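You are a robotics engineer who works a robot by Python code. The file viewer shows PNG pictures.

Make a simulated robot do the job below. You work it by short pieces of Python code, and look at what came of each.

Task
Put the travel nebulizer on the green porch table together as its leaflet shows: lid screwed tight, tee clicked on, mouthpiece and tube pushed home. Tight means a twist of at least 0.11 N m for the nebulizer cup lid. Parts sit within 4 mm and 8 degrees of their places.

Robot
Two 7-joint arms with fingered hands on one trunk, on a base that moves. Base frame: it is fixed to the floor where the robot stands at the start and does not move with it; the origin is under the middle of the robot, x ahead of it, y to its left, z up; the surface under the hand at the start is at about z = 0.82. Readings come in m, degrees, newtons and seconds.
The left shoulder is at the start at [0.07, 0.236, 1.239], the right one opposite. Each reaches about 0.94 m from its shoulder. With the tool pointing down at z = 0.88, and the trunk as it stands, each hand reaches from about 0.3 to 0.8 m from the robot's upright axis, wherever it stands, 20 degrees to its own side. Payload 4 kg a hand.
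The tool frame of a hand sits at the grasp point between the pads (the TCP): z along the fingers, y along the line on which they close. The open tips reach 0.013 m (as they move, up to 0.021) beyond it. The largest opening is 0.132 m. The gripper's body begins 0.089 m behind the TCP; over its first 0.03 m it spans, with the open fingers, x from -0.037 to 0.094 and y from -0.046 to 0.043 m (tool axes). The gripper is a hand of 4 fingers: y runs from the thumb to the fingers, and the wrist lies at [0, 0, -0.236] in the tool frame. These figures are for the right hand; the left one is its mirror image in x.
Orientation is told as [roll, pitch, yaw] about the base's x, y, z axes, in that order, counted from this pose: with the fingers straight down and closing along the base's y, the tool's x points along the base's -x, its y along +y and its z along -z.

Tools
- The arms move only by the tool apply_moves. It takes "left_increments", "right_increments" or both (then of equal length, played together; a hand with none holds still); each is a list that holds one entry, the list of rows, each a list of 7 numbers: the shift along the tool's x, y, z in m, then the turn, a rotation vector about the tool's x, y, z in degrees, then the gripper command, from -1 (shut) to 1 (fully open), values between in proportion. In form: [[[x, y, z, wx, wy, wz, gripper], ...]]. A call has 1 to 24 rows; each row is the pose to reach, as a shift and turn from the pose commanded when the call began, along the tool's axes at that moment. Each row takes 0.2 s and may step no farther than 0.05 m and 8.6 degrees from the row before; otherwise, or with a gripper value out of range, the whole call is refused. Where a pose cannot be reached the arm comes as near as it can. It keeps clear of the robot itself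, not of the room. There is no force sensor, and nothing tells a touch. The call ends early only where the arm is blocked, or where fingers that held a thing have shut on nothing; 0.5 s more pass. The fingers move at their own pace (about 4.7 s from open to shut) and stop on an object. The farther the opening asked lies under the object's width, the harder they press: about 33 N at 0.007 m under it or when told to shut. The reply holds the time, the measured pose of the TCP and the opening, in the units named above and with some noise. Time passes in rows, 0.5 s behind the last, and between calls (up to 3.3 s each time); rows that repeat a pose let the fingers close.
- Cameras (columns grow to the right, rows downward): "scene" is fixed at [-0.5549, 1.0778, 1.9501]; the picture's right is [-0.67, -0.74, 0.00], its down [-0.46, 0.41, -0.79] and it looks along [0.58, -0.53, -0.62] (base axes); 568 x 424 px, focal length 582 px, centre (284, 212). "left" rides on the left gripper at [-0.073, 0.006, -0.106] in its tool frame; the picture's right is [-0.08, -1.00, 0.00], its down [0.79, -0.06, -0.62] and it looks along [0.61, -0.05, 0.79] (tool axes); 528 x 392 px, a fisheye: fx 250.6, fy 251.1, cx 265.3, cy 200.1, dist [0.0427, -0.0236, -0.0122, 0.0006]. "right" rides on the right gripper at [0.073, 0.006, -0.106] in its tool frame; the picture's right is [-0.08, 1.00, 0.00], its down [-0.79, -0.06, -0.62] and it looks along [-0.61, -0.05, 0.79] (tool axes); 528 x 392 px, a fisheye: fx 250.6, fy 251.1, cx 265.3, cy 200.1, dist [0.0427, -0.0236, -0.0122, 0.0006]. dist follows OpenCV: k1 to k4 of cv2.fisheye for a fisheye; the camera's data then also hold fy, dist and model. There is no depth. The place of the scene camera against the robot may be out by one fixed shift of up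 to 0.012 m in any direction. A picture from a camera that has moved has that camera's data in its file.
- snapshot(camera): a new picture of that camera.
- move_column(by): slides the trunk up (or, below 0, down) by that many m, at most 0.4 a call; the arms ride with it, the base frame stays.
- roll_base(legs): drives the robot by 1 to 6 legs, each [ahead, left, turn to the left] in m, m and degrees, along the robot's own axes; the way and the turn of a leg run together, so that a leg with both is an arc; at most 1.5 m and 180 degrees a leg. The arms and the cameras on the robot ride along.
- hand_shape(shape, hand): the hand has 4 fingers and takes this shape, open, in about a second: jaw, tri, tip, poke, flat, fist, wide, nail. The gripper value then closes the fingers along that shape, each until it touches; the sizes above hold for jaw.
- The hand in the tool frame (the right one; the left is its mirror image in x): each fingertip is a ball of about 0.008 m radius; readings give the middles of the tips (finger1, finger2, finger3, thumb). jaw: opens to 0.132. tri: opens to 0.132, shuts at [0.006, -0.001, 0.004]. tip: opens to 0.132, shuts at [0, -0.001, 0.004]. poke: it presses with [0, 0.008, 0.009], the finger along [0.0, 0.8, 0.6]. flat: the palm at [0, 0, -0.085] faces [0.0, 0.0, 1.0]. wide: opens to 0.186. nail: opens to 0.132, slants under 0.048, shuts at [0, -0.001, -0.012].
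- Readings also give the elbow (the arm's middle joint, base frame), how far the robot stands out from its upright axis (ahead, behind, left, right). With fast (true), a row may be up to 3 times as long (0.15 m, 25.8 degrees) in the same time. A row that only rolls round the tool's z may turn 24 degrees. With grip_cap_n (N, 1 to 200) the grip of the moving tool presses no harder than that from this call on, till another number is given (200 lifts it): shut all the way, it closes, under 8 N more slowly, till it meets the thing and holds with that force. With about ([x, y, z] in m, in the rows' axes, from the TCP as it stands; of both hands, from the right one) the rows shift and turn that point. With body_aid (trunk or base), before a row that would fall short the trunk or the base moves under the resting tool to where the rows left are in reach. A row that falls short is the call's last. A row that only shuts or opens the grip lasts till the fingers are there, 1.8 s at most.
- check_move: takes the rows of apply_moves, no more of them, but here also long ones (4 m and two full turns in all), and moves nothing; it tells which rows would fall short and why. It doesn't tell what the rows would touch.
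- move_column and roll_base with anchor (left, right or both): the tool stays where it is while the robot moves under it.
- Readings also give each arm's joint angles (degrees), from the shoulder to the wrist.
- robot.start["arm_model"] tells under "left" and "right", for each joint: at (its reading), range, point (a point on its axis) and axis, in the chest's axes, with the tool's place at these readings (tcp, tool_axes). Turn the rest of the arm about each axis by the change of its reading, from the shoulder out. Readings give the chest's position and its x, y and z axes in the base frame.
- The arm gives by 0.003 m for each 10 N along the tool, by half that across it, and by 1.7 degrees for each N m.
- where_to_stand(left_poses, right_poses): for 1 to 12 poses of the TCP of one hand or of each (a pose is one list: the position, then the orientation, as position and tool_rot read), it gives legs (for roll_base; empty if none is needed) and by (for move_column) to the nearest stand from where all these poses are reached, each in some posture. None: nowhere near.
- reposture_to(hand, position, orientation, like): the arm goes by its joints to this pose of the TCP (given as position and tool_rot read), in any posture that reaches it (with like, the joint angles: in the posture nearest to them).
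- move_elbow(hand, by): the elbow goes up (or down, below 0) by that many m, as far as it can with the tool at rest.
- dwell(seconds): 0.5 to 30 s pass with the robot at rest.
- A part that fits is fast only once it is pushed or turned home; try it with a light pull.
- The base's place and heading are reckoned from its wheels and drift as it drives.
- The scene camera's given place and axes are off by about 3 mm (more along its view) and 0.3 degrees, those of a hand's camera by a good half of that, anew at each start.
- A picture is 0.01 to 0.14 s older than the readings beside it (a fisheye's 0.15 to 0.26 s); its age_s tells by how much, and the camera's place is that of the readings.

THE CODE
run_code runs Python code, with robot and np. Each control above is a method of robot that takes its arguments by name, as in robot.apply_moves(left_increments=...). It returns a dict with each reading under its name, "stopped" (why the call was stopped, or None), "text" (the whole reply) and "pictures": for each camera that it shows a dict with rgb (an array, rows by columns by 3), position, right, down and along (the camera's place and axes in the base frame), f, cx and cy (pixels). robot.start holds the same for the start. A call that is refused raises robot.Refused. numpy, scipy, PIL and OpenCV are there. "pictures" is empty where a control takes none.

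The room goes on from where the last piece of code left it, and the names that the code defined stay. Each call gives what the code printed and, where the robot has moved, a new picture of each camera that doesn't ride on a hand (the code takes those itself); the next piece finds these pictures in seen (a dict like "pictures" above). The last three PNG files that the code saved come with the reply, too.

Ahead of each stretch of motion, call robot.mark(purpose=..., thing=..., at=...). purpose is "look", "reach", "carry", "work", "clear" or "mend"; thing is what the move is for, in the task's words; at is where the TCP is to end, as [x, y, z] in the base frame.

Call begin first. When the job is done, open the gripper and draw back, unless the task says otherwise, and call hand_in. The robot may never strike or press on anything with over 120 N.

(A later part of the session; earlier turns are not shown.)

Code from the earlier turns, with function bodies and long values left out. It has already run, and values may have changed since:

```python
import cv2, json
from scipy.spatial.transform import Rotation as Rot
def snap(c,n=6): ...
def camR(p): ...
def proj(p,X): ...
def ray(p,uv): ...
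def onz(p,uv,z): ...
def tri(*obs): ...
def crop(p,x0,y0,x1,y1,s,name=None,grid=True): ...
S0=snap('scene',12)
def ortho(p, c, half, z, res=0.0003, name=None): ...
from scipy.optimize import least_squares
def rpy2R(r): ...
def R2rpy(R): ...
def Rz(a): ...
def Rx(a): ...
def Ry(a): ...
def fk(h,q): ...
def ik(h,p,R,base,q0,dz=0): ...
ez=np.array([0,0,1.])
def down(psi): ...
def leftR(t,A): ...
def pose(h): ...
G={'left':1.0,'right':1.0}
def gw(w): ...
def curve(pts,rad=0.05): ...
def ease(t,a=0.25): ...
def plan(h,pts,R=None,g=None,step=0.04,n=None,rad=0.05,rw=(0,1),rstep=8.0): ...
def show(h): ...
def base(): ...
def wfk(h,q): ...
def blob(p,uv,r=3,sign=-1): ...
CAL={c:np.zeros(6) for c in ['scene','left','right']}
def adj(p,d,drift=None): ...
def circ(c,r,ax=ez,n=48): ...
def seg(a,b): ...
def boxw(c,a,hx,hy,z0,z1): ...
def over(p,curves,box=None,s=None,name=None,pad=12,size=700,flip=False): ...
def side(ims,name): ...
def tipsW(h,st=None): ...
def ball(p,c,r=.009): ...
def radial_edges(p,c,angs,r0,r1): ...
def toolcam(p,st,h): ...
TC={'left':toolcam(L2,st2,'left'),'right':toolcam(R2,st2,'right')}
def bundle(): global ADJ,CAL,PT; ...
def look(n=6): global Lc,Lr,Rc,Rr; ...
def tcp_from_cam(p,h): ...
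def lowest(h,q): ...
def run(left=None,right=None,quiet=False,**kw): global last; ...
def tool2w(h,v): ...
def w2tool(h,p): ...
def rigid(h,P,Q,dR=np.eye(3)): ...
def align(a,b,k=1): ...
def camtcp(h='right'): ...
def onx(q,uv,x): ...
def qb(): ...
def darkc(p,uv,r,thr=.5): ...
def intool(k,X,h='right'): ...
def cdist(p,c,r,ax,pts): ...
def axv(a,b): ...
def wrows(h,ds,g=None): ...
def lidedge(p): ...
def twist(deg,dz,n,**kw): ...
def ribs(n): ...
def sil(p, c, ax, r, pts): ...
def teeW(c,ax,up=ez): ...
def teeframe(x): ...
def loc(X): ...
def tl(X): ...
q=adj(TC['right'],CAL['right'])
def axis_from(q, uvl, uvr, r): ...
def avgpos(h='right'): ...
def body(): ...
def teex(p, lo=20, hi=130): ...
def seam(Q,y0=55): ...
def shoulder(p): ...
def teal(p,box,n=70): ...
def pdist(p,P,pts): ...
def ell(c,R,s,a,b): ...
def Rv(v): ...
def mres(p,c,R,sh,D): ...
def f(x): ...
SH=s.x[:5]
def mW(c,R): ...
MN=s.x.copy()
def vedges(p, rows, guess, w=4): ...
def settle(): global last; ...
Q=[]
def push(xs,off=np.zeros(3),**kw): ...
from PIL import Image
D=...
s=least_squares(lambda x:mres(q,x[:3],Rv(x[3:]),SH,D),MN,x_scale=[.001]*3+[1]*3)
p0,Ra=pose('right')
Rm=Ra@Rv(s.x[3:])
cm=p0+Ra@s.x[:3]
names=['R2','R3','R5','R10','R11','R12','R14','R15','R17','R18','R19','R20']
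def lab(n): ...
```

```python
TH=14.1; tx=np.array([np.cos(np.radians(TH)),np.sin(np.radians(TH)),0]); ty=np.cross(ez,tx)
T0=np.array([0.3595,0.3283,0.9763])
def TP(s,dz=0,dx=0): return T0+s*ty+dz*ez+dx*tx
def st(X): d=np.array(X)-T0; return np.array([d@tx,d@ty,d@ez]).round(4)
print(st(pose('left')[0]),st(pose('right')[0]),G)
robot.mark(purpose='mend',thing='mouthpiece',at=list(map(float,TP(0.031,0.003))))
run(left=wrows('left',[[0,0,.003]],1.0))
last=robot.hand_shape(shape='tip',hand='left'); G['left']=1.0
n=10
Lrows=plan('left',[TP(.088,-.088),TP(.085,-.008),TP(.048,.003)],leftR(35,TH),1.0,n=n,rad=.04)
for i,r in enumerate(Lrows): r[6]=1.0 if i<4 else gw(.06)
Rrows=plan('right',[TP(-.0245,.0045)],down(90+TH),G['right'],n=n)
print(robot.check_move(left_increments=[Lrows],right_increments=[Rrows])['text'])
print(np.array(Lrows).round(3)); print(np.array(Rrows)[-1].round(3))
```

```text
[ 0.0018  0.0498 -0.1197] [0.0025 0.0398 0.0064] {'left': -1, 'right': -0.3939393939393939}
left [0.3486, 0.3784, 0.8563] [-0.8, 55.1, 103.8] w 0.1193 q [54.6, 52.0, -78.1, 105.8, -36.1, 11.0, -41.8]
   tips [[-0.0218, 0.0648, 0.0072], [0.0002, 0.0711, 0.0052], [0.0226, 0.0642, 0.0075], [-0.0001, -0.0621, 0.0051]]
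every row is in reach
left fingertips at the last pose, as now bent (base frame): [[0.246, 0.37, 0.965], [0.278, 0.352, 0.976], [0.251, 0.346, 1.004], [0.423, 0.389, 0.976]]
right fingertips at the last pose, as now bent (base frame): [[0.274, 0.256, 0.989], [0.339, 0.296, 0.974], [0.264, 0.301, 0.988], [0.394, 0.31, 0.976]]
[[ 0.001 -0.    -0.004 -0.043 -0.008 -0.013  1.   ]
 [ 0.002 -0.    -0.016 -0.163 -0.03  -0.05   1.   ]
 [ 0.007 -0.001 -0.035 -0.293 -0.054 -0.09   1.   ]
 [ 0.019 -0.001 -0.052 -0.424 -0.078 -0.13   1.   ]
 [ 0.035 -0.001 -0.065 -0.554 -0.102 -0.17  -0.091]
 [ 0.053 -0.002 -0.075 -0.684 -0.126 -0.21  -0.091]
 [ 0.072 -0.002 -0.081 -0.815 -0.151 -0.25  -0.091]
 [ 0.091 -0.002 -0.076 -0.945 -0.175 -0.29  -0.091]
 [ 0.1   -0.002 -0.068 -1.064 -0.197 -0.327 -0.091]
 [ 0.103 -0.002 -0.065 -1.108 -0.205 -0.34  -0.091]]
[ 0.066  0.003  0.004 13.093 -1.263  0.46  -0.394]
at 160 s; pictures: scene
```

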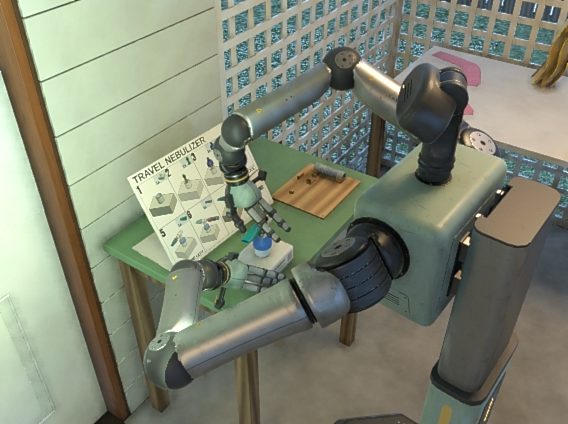

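```python
show('left')
Rrows=plan('right',[TP(-.0245,.0045)],down(90+TH),G['right'],n=7); Rrows+= [Rrows[-1]]*3
run(left=Lrows,right=Rrows); settle()
print(st(pose('left')[0]),st(pose('right')[0])); body()
Image.fromarray(Rr['rgb']).resize((1056,784),Image.LANCZOS).save('r.png')
Image.fromarray(Lr['rgb']).resize((1056,784),Image.LANCZOS).save('l.png')
crop(Lr,200,130,310,240,8,'a.png')
```

```text
left [0.3466, 0.3801, 0.8571] [-1.6, 55.2, 103.5] w 0.1319 q [54.4, 52.4, -78.1, 106.2, -35.8, 10.6, -42.1]
   tips [[-0.0234, 0.1006, -0.0087], [-0.0006, 0.0738, 0.0049], [0.0232, 0.1009, -0.0113], [0.0003, -0.0758, 0.0044]]
left [0.3463, 0.3743, 0.9789] [-0.4, 55.0, 103.7] w 0.065 q [64.2, 55.2, -70.3, 116.1, -46.0, 12.5, -27.4]
   tips [[-0.0231, 0.0999, -0.0098], [-0.0003, 0.0383, 0.005], [0.0224, 0.1037, -0.0123], [-0.0001, -0.0446, 0.0042]]
right [0.3659, 0.3053, 0.9776] [-0.1, -0.3, 104.0] w 0.0416 q [119.3, 13.1, -118.7, 103.6, -62.2, 22.7, -5.8]
   tips [[0.0228, 0.0999, -0.0093], [-0.0001, 0.0277, 0.0056], [-0.0235, 0.0989, -0.0093], [-0.0001, -0.0292, 0.0029]]
[-0.0016  0.048   0.0026] [ 0.0005 -0.0238  0.0013]
    [-0.1302, 0.2597, 9.4] [-0.1262, 0.2624, 1.2396] [0.9866, 0.1632, -0.0036] [0.0034, 0.0015, 1.0] L [0.3462, 0.3745, 0.9789] [-0.4, 55.0, 103.7]
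at 163 s; pictures: scene, r.png, l.png, a.png
```

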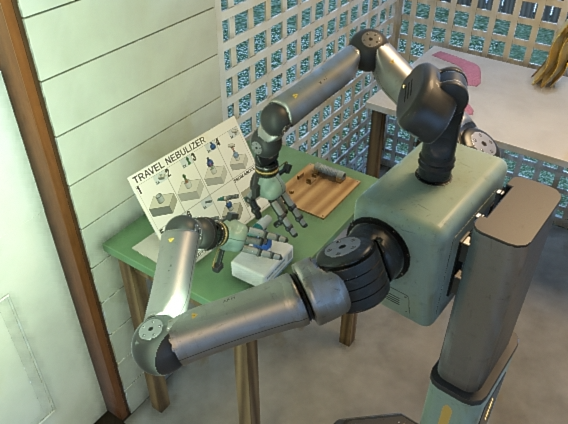

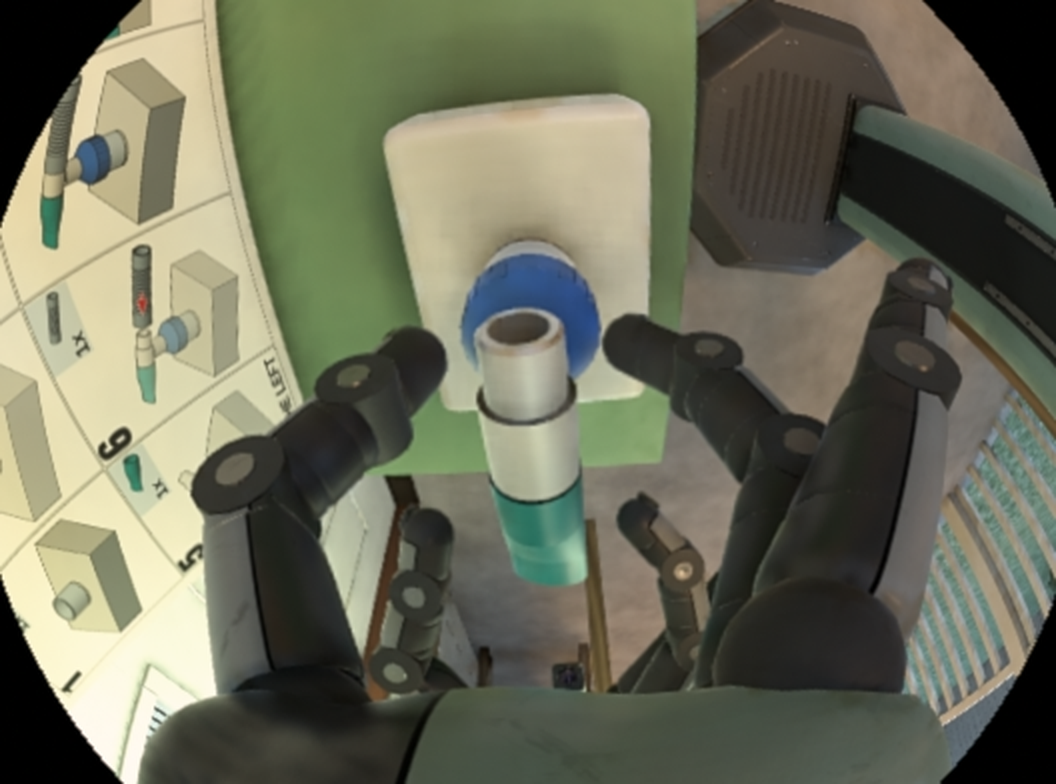

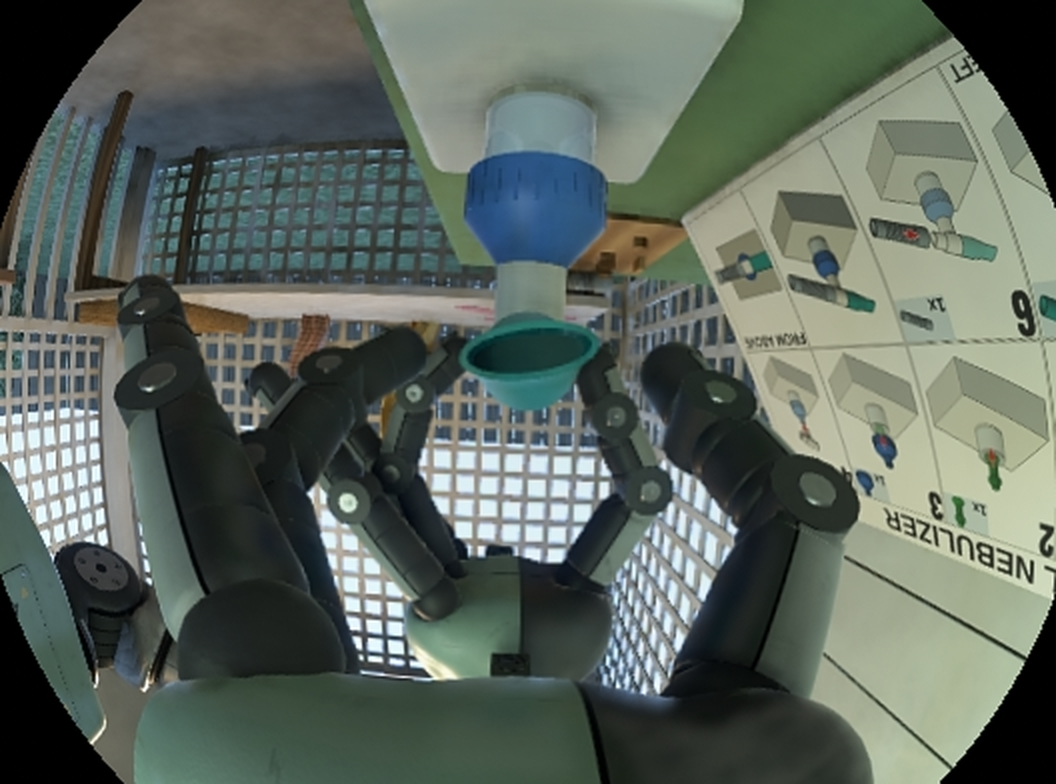

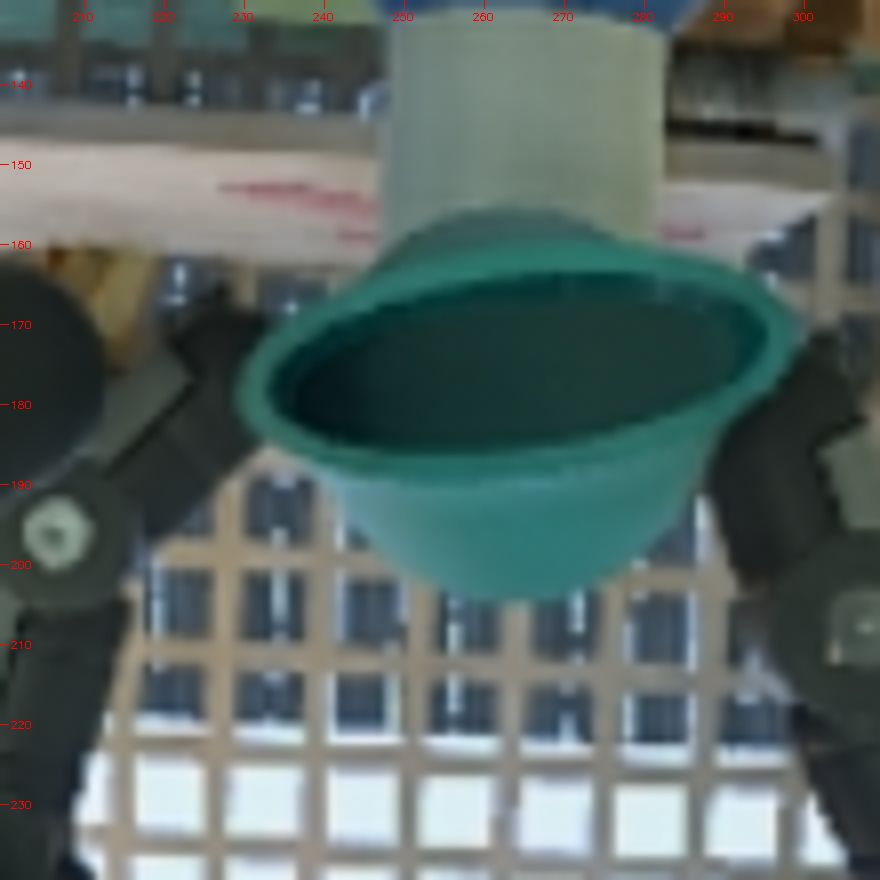

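```python
ql=adj(TC['left'],CAL['left'])
print(ql['position'],q['position'])
def endfit(p,pts,c0):
    # end ellipse, normal along -ty; unknown centre and roll (world)
    def Rm(r): return np.stack([-ty,-tx,-ez],1)@Rv([-r,0,0])
    s=least_squares(lambda x:pdist(p,ell(x[:3],Rm(x[3]),0,SH[3],SH[4]),pts),[*c0,0],x_scale=[.001]*3+[1])
    return s.x[:3],np.degrees(np.arcsin(Rm(s.x[3])[2,1])),np.abs(s.fun).mean()
E=[(229,178.8),(232,172.3),(240,166.3),(252,161.7),(265,159.7),(278,159.6),(289,161.9),(296,165.9),(299,171),(296,177.5),(288,183),(275,187.6),(262,189.5),(250,189.4),(239,187.2),(232,183.6)]
c,r,e=endfit(Lc,E,TP(.076)); print('end',st(c),r,e)
s=least_squares(lambda x:pdist(Lc,ell(TP(.0365,x[1],x[0]),np.stack([-ty,-tx,-ez],1),0,.0142,.0142),[(250,159.5),(257,156),(264,155.3),(271,156.5),(275,158.5),(250,199.5),(257,203.3),(264,204.4),(272,203.2),(279,199)]),[0,0],x_scale=.001); print('round part dx,dz',s.x.round(4),s.fun.round(1))
pl,Rl=pose('left'); print('cam tcp',st(camtcp('left')[0]),'tips',[st(pl+Rl@np.array(t)) for t in last['left_fingertips']])
crop(Rr,190,135,340,305,6,'a.png')
print('tip px',proj(ql,np.array(last['left_fingertips'])).round(1),proj(q,np.array(last['right_fingertips'])).round(1))
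crop(Lr,165,140,365,230,6,'b.png')
```

```text
[-0.0754  0.004  -0.1075] [ 0.0694  0.0067 -0.1048]
end [-0.0021  0.0733 -0.0028] 10.131181282361842 0.45955986720671227
round part dx,dz [-0.0009 -0.0016] [-0.2 -0.  -0.3 -0.4 -0.7 -0.7 -0.3 -0.2 -0.  -0.3]
cam tcp [-0.0021  0.0486  0.0024] tips [array([-0.1028,  0.0708, -0.01  ]), array([-0.0386,  0.0444,  0.0002]), array([-0.1017,  0.0424,  0.0267]), array([ 0.0383,  0.0447, -0.0003])]
tip px [[ 70.4 153.8]
 [194.3 178.6]
 [ 98.5 218.2]
 [333.8 185.7]] [[458.2 143.7]
 [315.4 170.7]
 [432.  213.9]
 [206.9 180.3]]
at 163 s; pictures: a.png, b.png
```

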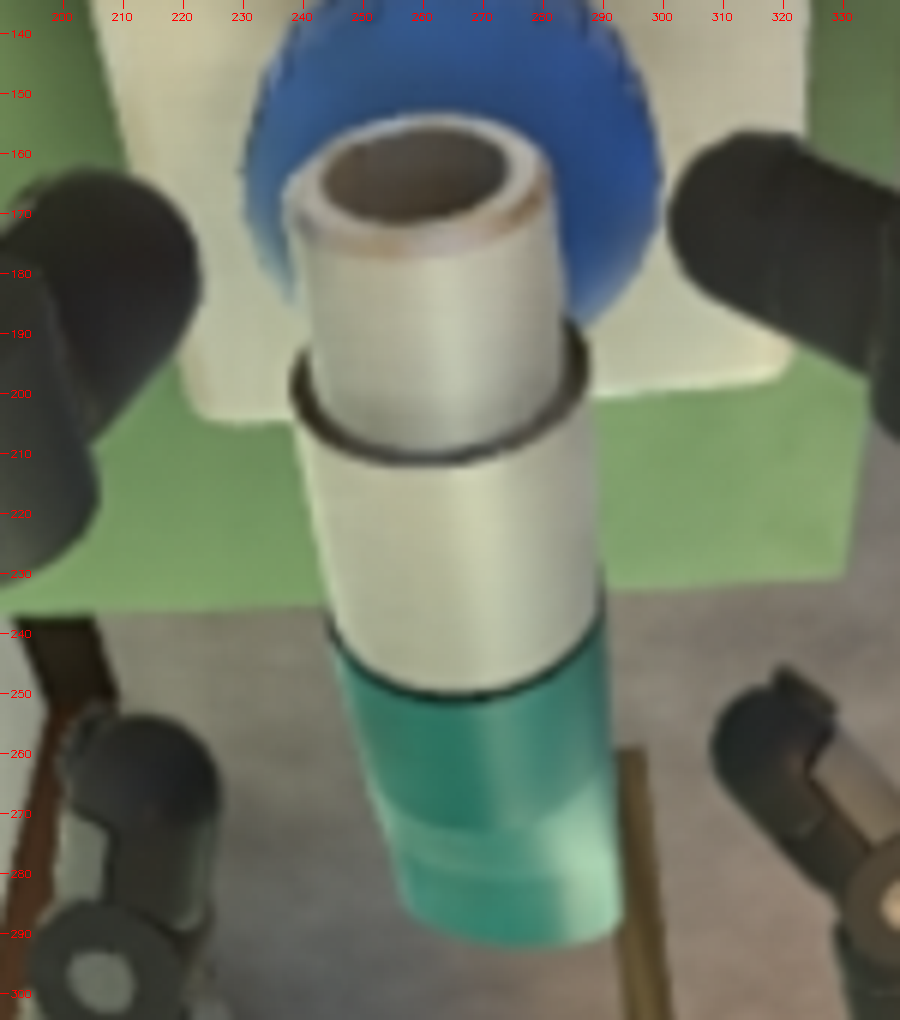

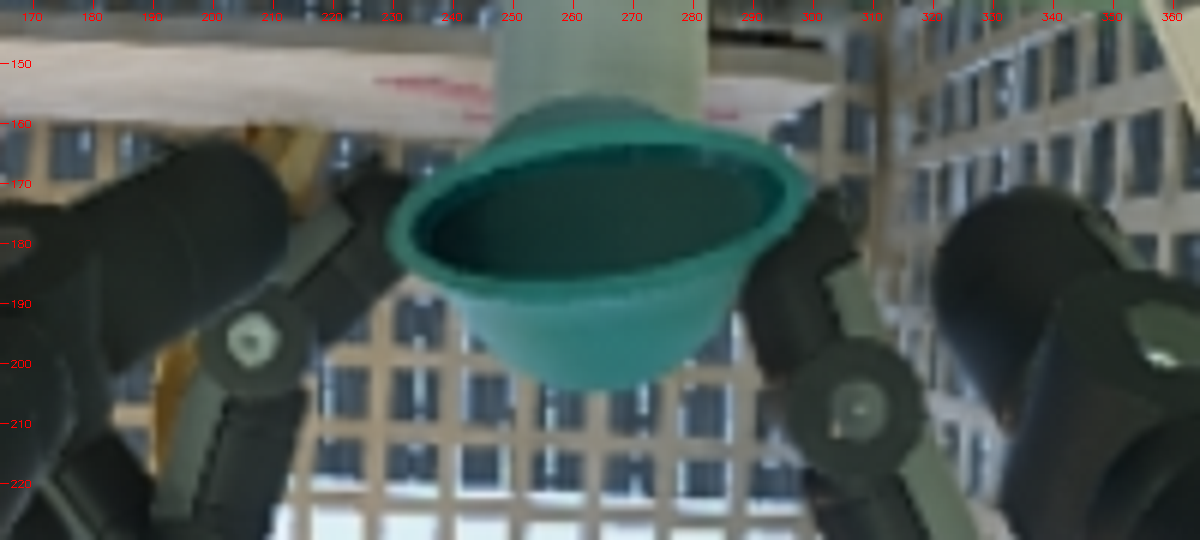

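```python
def teeres(p,c,R,D):
    # c: right shoulder centre; R[:,0] points out along the right arm
    return np.concatenate([pdist(p,ell(c,R,0,.0135,.0135),D['sh']),sil(p,c,R[:,0],.0135,D['body']),sil(p,c,R[:,0],.01105,D['arm']),pdist(p,ell(c,R,.0286,.0135,.0135),D['sh2'])])
DT=dict(sh=[(238,199),(241,205.7),(249,210.5),(260,212.2),(272,210.8),(282,205.5),(287.6,196)],body=[(240,212),(243,232),(288.3,205),(289.3,228)],arm=[(238.2,175),(240.3,190),(282.6,172),(283.6,185)],sh2=[(248,244),(256,248.6),(265,249.8),(275,248.2),(284,243)])
s=least_squares(lambda x:teeres(q,x[:3],Rv([0,0,x[3]]),DT),[-.01,0,.003,0],x_scale=[.001]*3+[1]); print(s.x.round(4),np.abs(s.fun).mean())
pr,Rr_=pose('right'); print(st(pr+Rr_@s.x[:3]), st(camtcp()[0]), st(pr))
```

```text
[-0.0114 -0.0007  0.0017  0.1643] 0.17106810455897148
[ 0.0012 -0.0124 -0.0004] [-0.0008 -0.0259  0.0021] [ 0.0005 -0.0238  0.0013]
at 163 s; pictures: none, as the robot has not moved
```

```python
pl,Rl=pose('left'); pr,Rr_=pose('right')
def Rroll(d): return Rot.from_rotvec(np.radians(d)*ty).as_matrix()   # +d lifts the finger side (-tx)
print((Rroll(9)@(-tx)).round(3))
Rt=Rroll(9)@leftR(35,TH)
tipc=pl+Rl@np.array([0,-.001,.0045]); tgt=tipc-0.016*ty-Rt@np.array([0,-.001,.0045])
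Lrows=plan('left',[tgt],Rt,gw(.034),n=5); Rrows=plan('right',[pr+[0,0,.0026]],None,gw(.028),n=5)
print(robot.check_move(left_increments=[Lrows],right_increments=[Rrows])['text'])
robot.mark(purpose='mend',thing='mouthpiece',at=list(map(float,tgt)))
run(left=Lrows,right=Rrows); look()
print(st(pose('left')[0]),st(pose('right')[0]),st(tgt))
crop(Rr,190,135,340,305,6,'a.png'); crop(Lr,165,130,365,240,6,'b.png')
```

```text
[-0.958 -0.241  0.156]
every row is in reach
left fingertips at the last pose, as now bent (base frame): [[0.249, 0.356, 0.983], [0.318, 0.346, 0.982], [0.263, 0.33, 1.018], [0.391, 0.365, 0.97]]
right fingertips at the last pose, as now bent (base frame): [[0.274, 0.256, 0.991], [0.339, 0.296, 0.977], [0.264, 0.301, 0.991], [0.394, 0.31, 0.979]]
left [0.3519, 0.359, 0.9792] [16.0, 54.2, 117.1] w 0.0339 q [66.4, 50.8, -71.7, 110.5, -48.5, 18.2, -20.9]
   tips [[-0.0225, 0.1002, -0.0098], [-0.0009, 0.026, 0.0052], [0.0233, 0.1034, -0.0122], [-0.0003, -0.0265, 0.004]]
right [0.3666, 0.3039, 0.9807] [-0.1, -0.3, 104.0] w 0.0284 q [120.4, 13.0, -119.3, 103.8, -61.5, 23.6, -5.4]
   tips [[0.0233, 0.0979, -0.0078], [0.0003, 0.0224, 0.0053], [-0.0229, 0.1027, -0.0121], [0.0004, -0.0243, 0.0024]]
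[0.0001 0.0316 0.0029] [ 0.0009 -0.0254  0.0044] [-0.0012  0.032   0.0027]
at 165 s; pictures: scene, a.png, b.png
```

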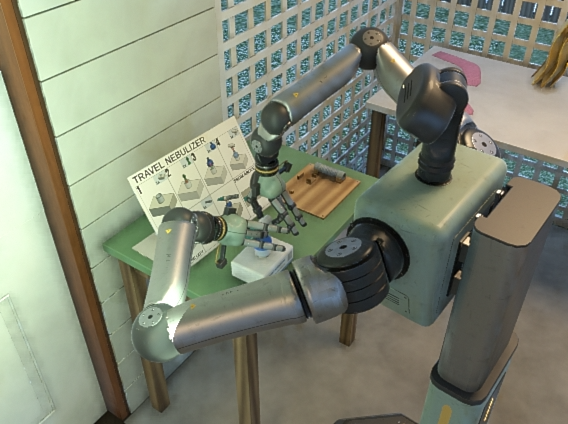

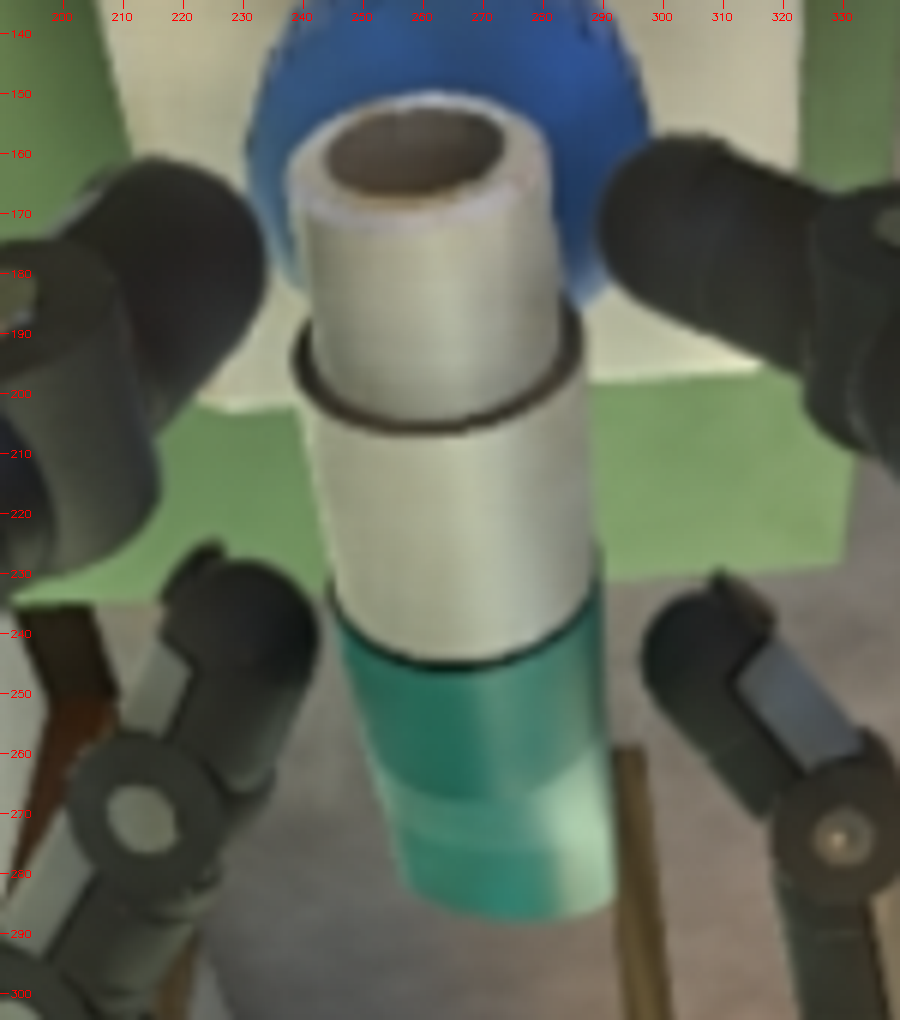

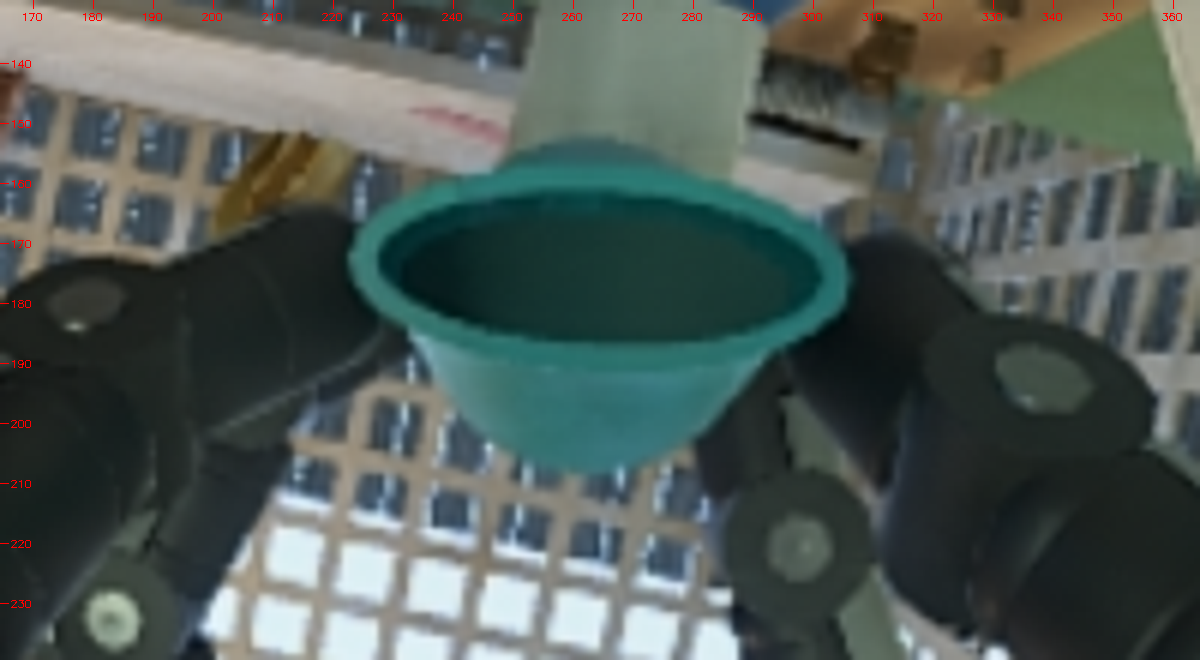

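```python
Z=[0,0,0,0,0,0,-1]
run(left=[Z,Z],right=[Z,Z],grip_cap_n=33); look(); Q.append((Lc,Rc))
print(st(pose('left')[0]),st(pose('right')[0]))
crop(Rr,190,135,340,305,6,'a.png'); crop(Lr,165,130,365,240,6,'b.png')
```

```text
left [0.3521, 0.3588, 0.9788] [15.9, 54.2, 117.0] w 0.023 q [66.4, 50.8, -71.8, 110.6, -48.5, 18.1, -20.9]
   tips [[-0.0236, 0.0852, -0.0002], [0.0001, 0.0181, 0.0056], [0.0232, 0.0864, 0.0], [0.0006, -0.02, 0.0028]]
right [0.3669, 0.3042, 0.9809] [0.2, -0.3, 104.2] w 0.0194 q [120.4, 12.9, -119.3, 103.6, -61.5, 23.8, -5.6]
   tips [[0.0232, 0.087, -0.0015], [-0.0003, 0.0147, 0.0038], [-0.0231, 0.088, -0.002], [0.0, -0.0168, 0.0018]]
[0.0003 0.0314 0.0025] [ 0.0013 -0.0252  0.0046]
at 166 s; pictures: scene, a.png, b.png
```

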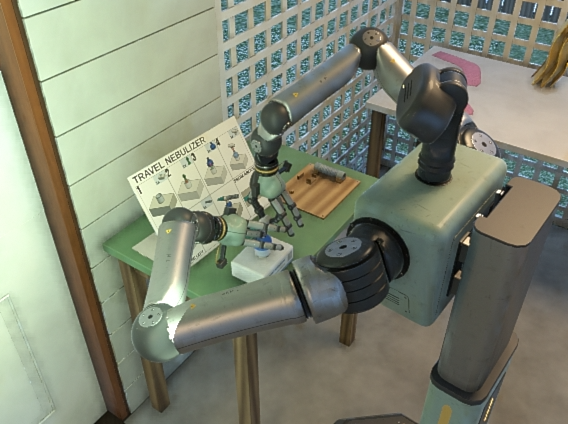

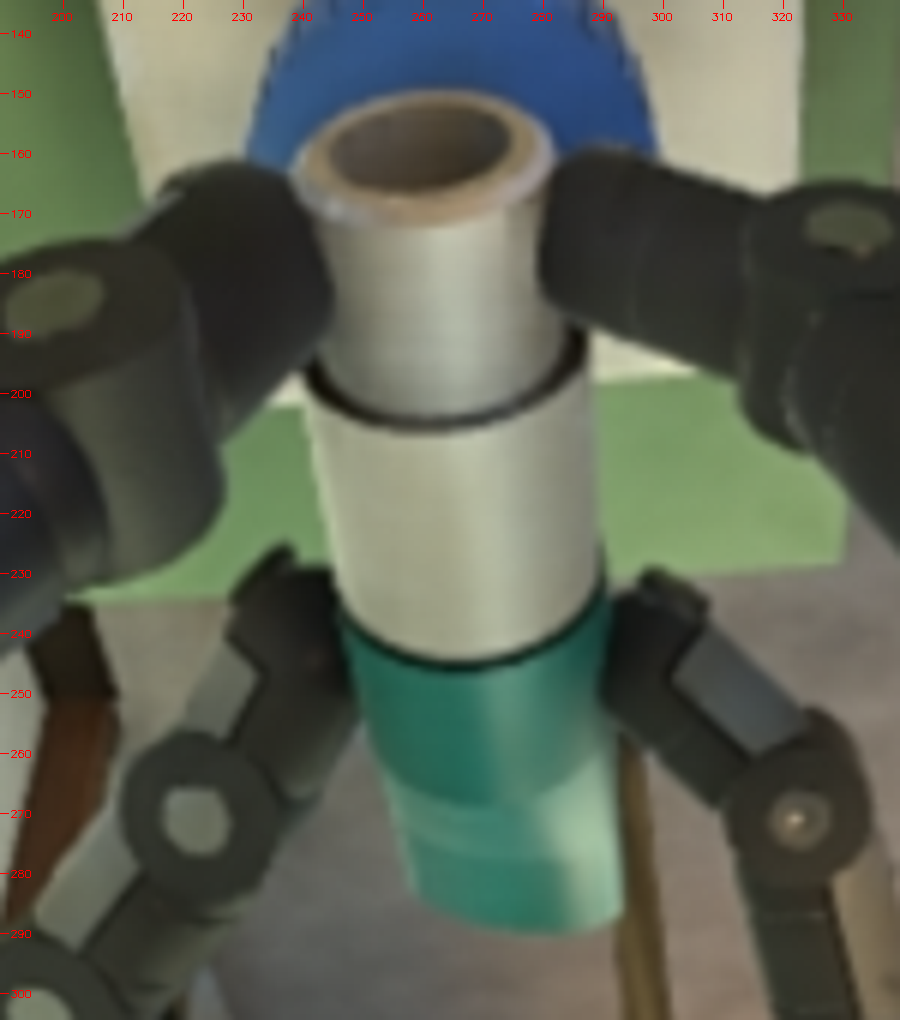

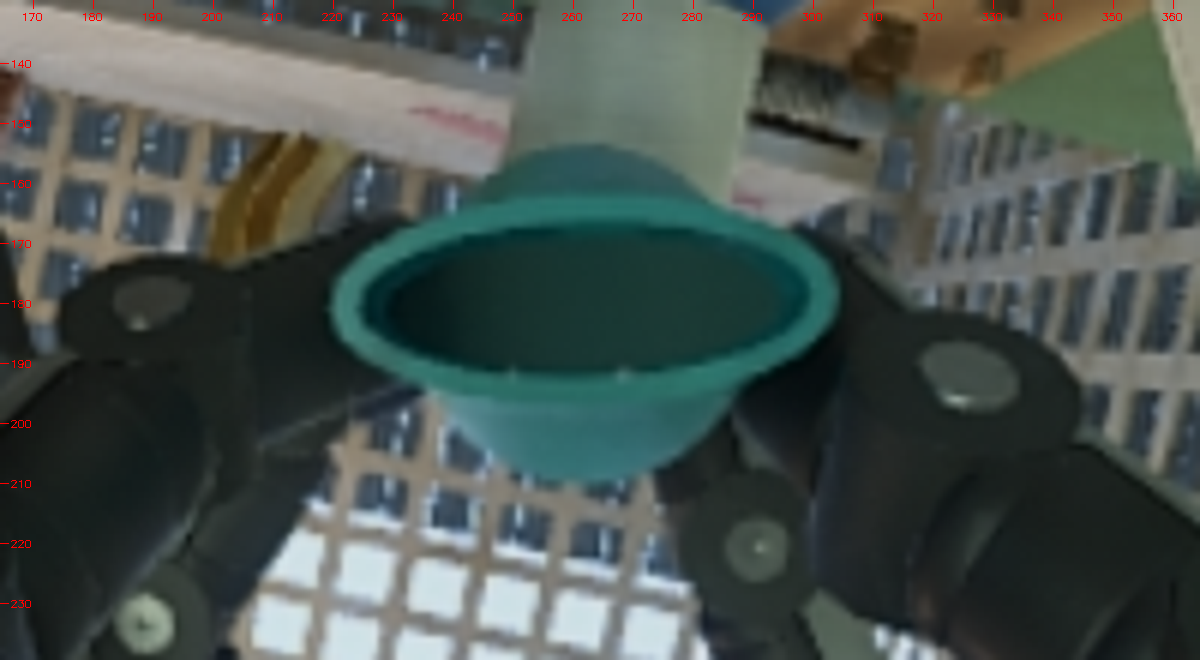

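```python
from scipy.ndimage import map_coordinates
def inner_pts(p,c0,n=48,a=36,b=13):
    g=p['rgb'][...,1].astype(float); out=[]
    for t in np.linspace(0,2*np.pi,n,endpoint=False):
        k=np.linspace(.6,1.35,120); X=c0[0]+a*k*np.cos(t); Y=c0[1]+b*k*np.sin(t)
        v=map_coordinates(g,[Y,X],order=3); d=np.gradient(v); d[np.maximum.accumulate(v)>108]=0; i=d.argmax(); out.append((X[i],Y[i]))
    return np.array(out,np.float32)
def mend_(p,c0=(262,179),a=36,b=13):
    P=inner_pts(p,c0,a=a,b=b); e=cv2.fitEllipse(P); P=inner_pts(p,e[0],a=max(e[1])/2,b=min(e[1])/2); e=cv2.fitEllipse(P)
    def Rm(r): return np.stack([-ty,-tx,-ez],1)@Rv([-r,0,0])
    s=least_squares(lambda x:pdist(p,ell(x[:3],Rm(x[3]),0,.0130,.0046),P),[*(p['position']-.087*ty),0],x_scale=[.001]*3+[1],loss='soft_l1',f_scale=.5)
    print('end px',np.round(e[0],2),np.round(e[1],2),round(e[2]-90,2),'world',st(s.x[:3]),'roll',round(np.degrees(np.arcsin(Rm(s.x[3])[2,1])),1),'res',np.abs(s.fun).mean().round(2))
    return np.degrees(np.arcsin(Rm(s.x[3])[2,1]))
roll=mend_(Lc)
pl,Rl=pose('left'); AB=np.array([0,-.001,.0045])
def lrows(items,g=-1):
    # items: (world shift of pinch centre, roll about ty)
    pl,Rl=pose('left'); out=[]
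    for d,r in items:
        rv=Rl.T@ty*r; dd=Rl.T@np.array(d)+AB-Rv(rv)@AB
        out.append([*map(float,dd),*map(float,rv),g])
    return out
if 11<roll<18:
    robot.mark(purpose='mend',thing='mouthpiece',at=list(map(float,pl+.032*ty)))
    run(left=lrows([(ty*.032*k,-roll*k) for k in (.08,.25,.5,.75,.92,1)])); settle()
    print(st(pose('left')[0]),st(pose('right')[0])); mend_(Lc)
    crop(Rr,190,135,340,335,5,'a.png'); crop(Lr,165,130,365,240,6,'b.png')
```

```text
end px [262.99 179.13] [26.19 77.33] -3.07 world [-0.0007  0.0774  0.0006] roll 14.4 res 0.53
left [0.3434, 0.3903, 0.9789] [-9.2, 54.7, 96.2] w 0.023 q [64.0, 58.9, -71.2, 118.6, -43.1, 11.2, -31.7]
   tips [[-0.023, 0.0783, 0.0046], [0.0001, 0.0181, 0.0056], [0.0232, 0.079, 0.0033], [0.0006, -0.02, 0.0028]]
[-0.0004  0.0641  0.0026] [ 0.0012 -0.0251  0.0046]
end px [262.06 178.35] [25.93 75.15] -2.03 world [ 0.0003  0.107  -0.0005] roll 0.2 res 0.28
at 169 s; pictures: scene, a.png, b.png
```

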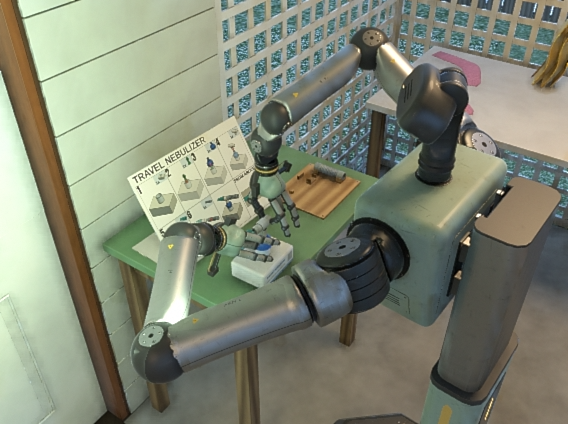

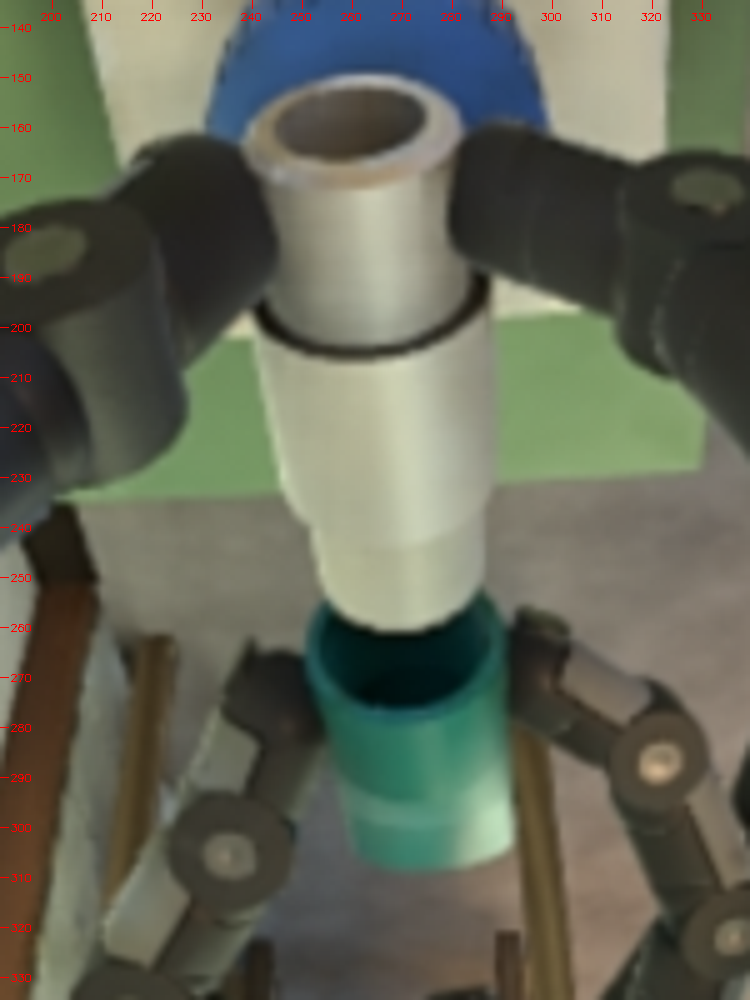

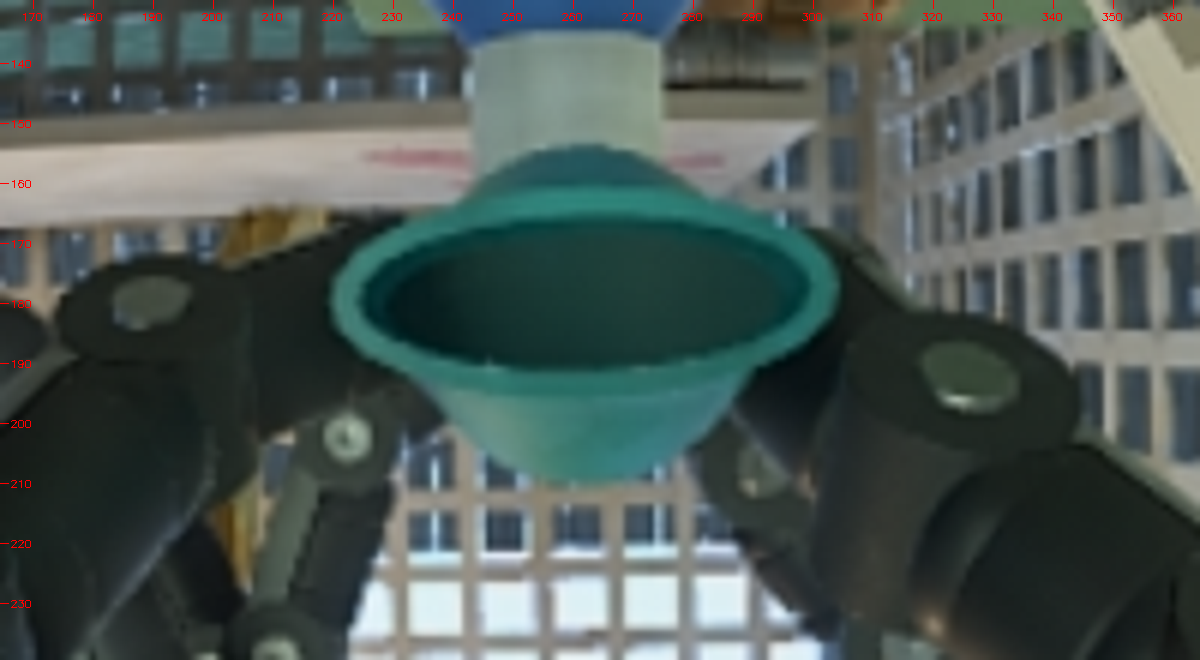

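```python
RT=np.stack([-ty,-tx,-ez],1)
DT=dict(sh=[(240,193),(243,200),(251,204.8),(261,206.4),(272,205),(282,199.8),(287.5,190.5)],body=[(242,205),(245,226),(288,200),(289,222)],arm=[(252.3,248),(286.5,243)],sh2=[(256,242.5),(265,244.2),(275,242.7)])
s=least_squares(lambda x:teeres(Rc,TP(x[1],x[2],x[0]),RT@Rv([0,0,x[3]]),DT),[0,-.014,0,0],x_scale=[.001]*3+[1]); print('tee R',s.x.round(4),np.abs(s.fun).mean())
F=[(251,264),(253,257.5),(253.5,271.5),(260,277),(269,278.8),(280,276.2),(287.5,269.5),(290.5,261),(288.5,254.5)]
s=least_squares(lambda x:pdist(Rc,ell(TP(x[1],x[2],x[0]),RT,0,.0142,.0142),F),[0,.046,0],x_scale=.001); print('face R',s.x.round(4),s.fun.round(1))
s=least_squares(lambda x:pdist(Lc,ell(TP(.069,x[1],x[0]),RT,0,.0142,.0142),[(246,159.3),(254,154.7),(262,153.5),(271,155.3),(279,160),(240,200),(249,207),(262,209.8),(275,207.5),(285,200)]),[0,0],x_scale=.001); print('round L',s.x.round(4),s.fun.round(1))
s=least_squares(lambda x:sil(Lc,TP(0,0,x[0]),ez,x[1],[(243.3,140),(243.3,152),(275,140),(275,152)]),[0,.0135],x_scale=.001); print('stem L',s.x.round(4))
crop(Rr,235,215,305,315,10,'a.png')
```

```text
tee R [-0.0002 -0.014  -0.0011 -0.1374] 0.34773382765419114
face R [-0.0002  0.0491 -0.0003] [-0.  -0.5  0.2  0.4  0.1 -0.2 -0.6  0.1  0.5]
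round L [0.0014 0.0003] [-0.4  0.2  0.2 -0.2 -0.7  0.2 -0.2 -0.8 -0.1  0.5]
stem L [0.0017 0.0123]
at 169 s; pictures: a.png
```

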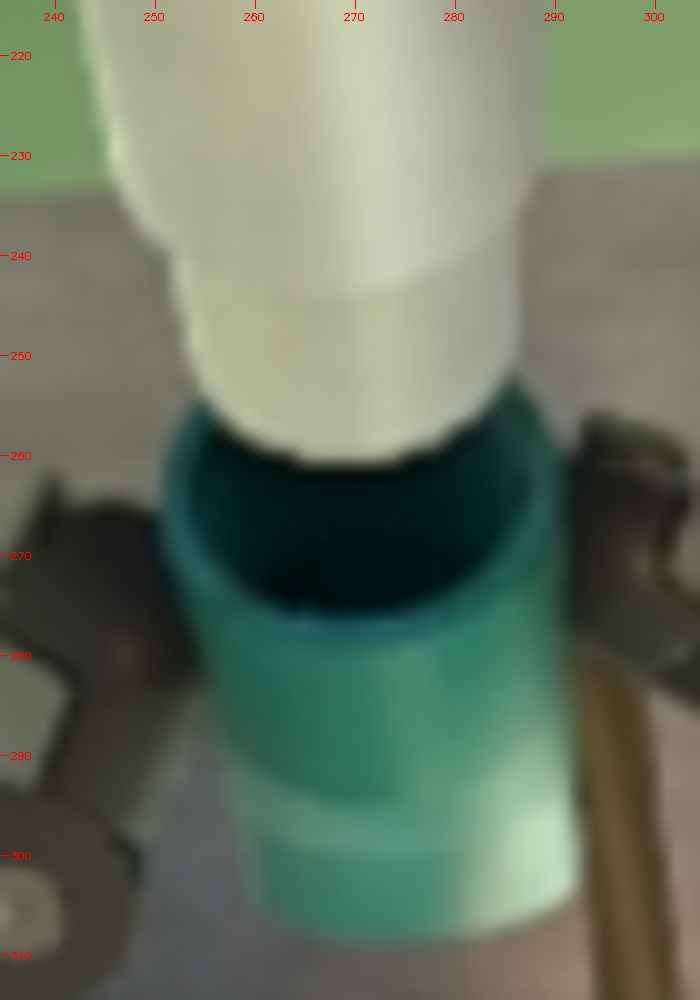

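```python
robot.mark(purpose='work',thing='mouthpiece',at=list(map(float,TP(.031,.003))))
Q.append((Lc,Rc))
ls=[.004,.011,.018,.025,.030,.033,.035,.037]; rs=[0,0,0,0,0,.0005,.002,.004]
run(left=wrows('left',[-ty*a-ez*.0008*min(1,a/.037) for a in ls]),right=wrows('right',[ty*a for a in rs])); settle()
def rep():
    print('L',st(pose('left')[0]),st(camtcp('left')[0]),'R',st(pose('right')[0]),st(camtcp('right')[0])); mend_(Lc); body()
rep()
side([crop(r,185,35,345,305,4) for l,r in (Q[-4],Q[-1])],'a.png'); side([crop(l,165,20,365,240,4) for l,r in (Q[-2],Q[-1])],'b.png')
```

```text
left [0.3521, 0.3567, 0.9769] [-9.2, 54.7, 96.5] w 0.0231 q [64.3, 53.5, -71.5, 117.7, -43.6, 6.9, -29.7]
   tips [[-0.023, 0.0783, 0.0046], [-0.0004, 0.0187, 0.0039], [0.0232, 0.079, 0.0033], [-0.0003, -0.0191, 0.0031]]
right [0.3657, 0.3049, 0.9831] [0.1, -0.1, 104.0] w 0.0194 q [120.4, 12.6, -119.2, 103.4, -61.8, 23.8, -5.4]
   tips [[0.0232, 0.0775, 0.0042], [-0.0003, 0.0147, 0.0038], [-0.0233, 0.0773, 0.0035], [0.0, -0.0168, 0.0018]]
L [-0.0003  0.0293  0.0006] [0.0004 0.0296 0.0012] R [ 0.0003 -0.0242  0.0067] [-0.0007 -0.0254  0.0063]
end px [262.92 181.18] [25.97 78.58] -2.03 world [-0.0006  0.0753 -0.0006] roll -0.2 res 0.49
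    [-0.1302, 0.2597, 9.4] [-0.1256, 0.2622, 1.2383] [0.9866, 0.1633, -0.0034] [0.0032, 0.0017, 1.0] L [0.3521, 0.3567, 0.9769] [-9.1, 54.4, 96.3]
at 172 s; pictures: scene, a.png, b.png
```

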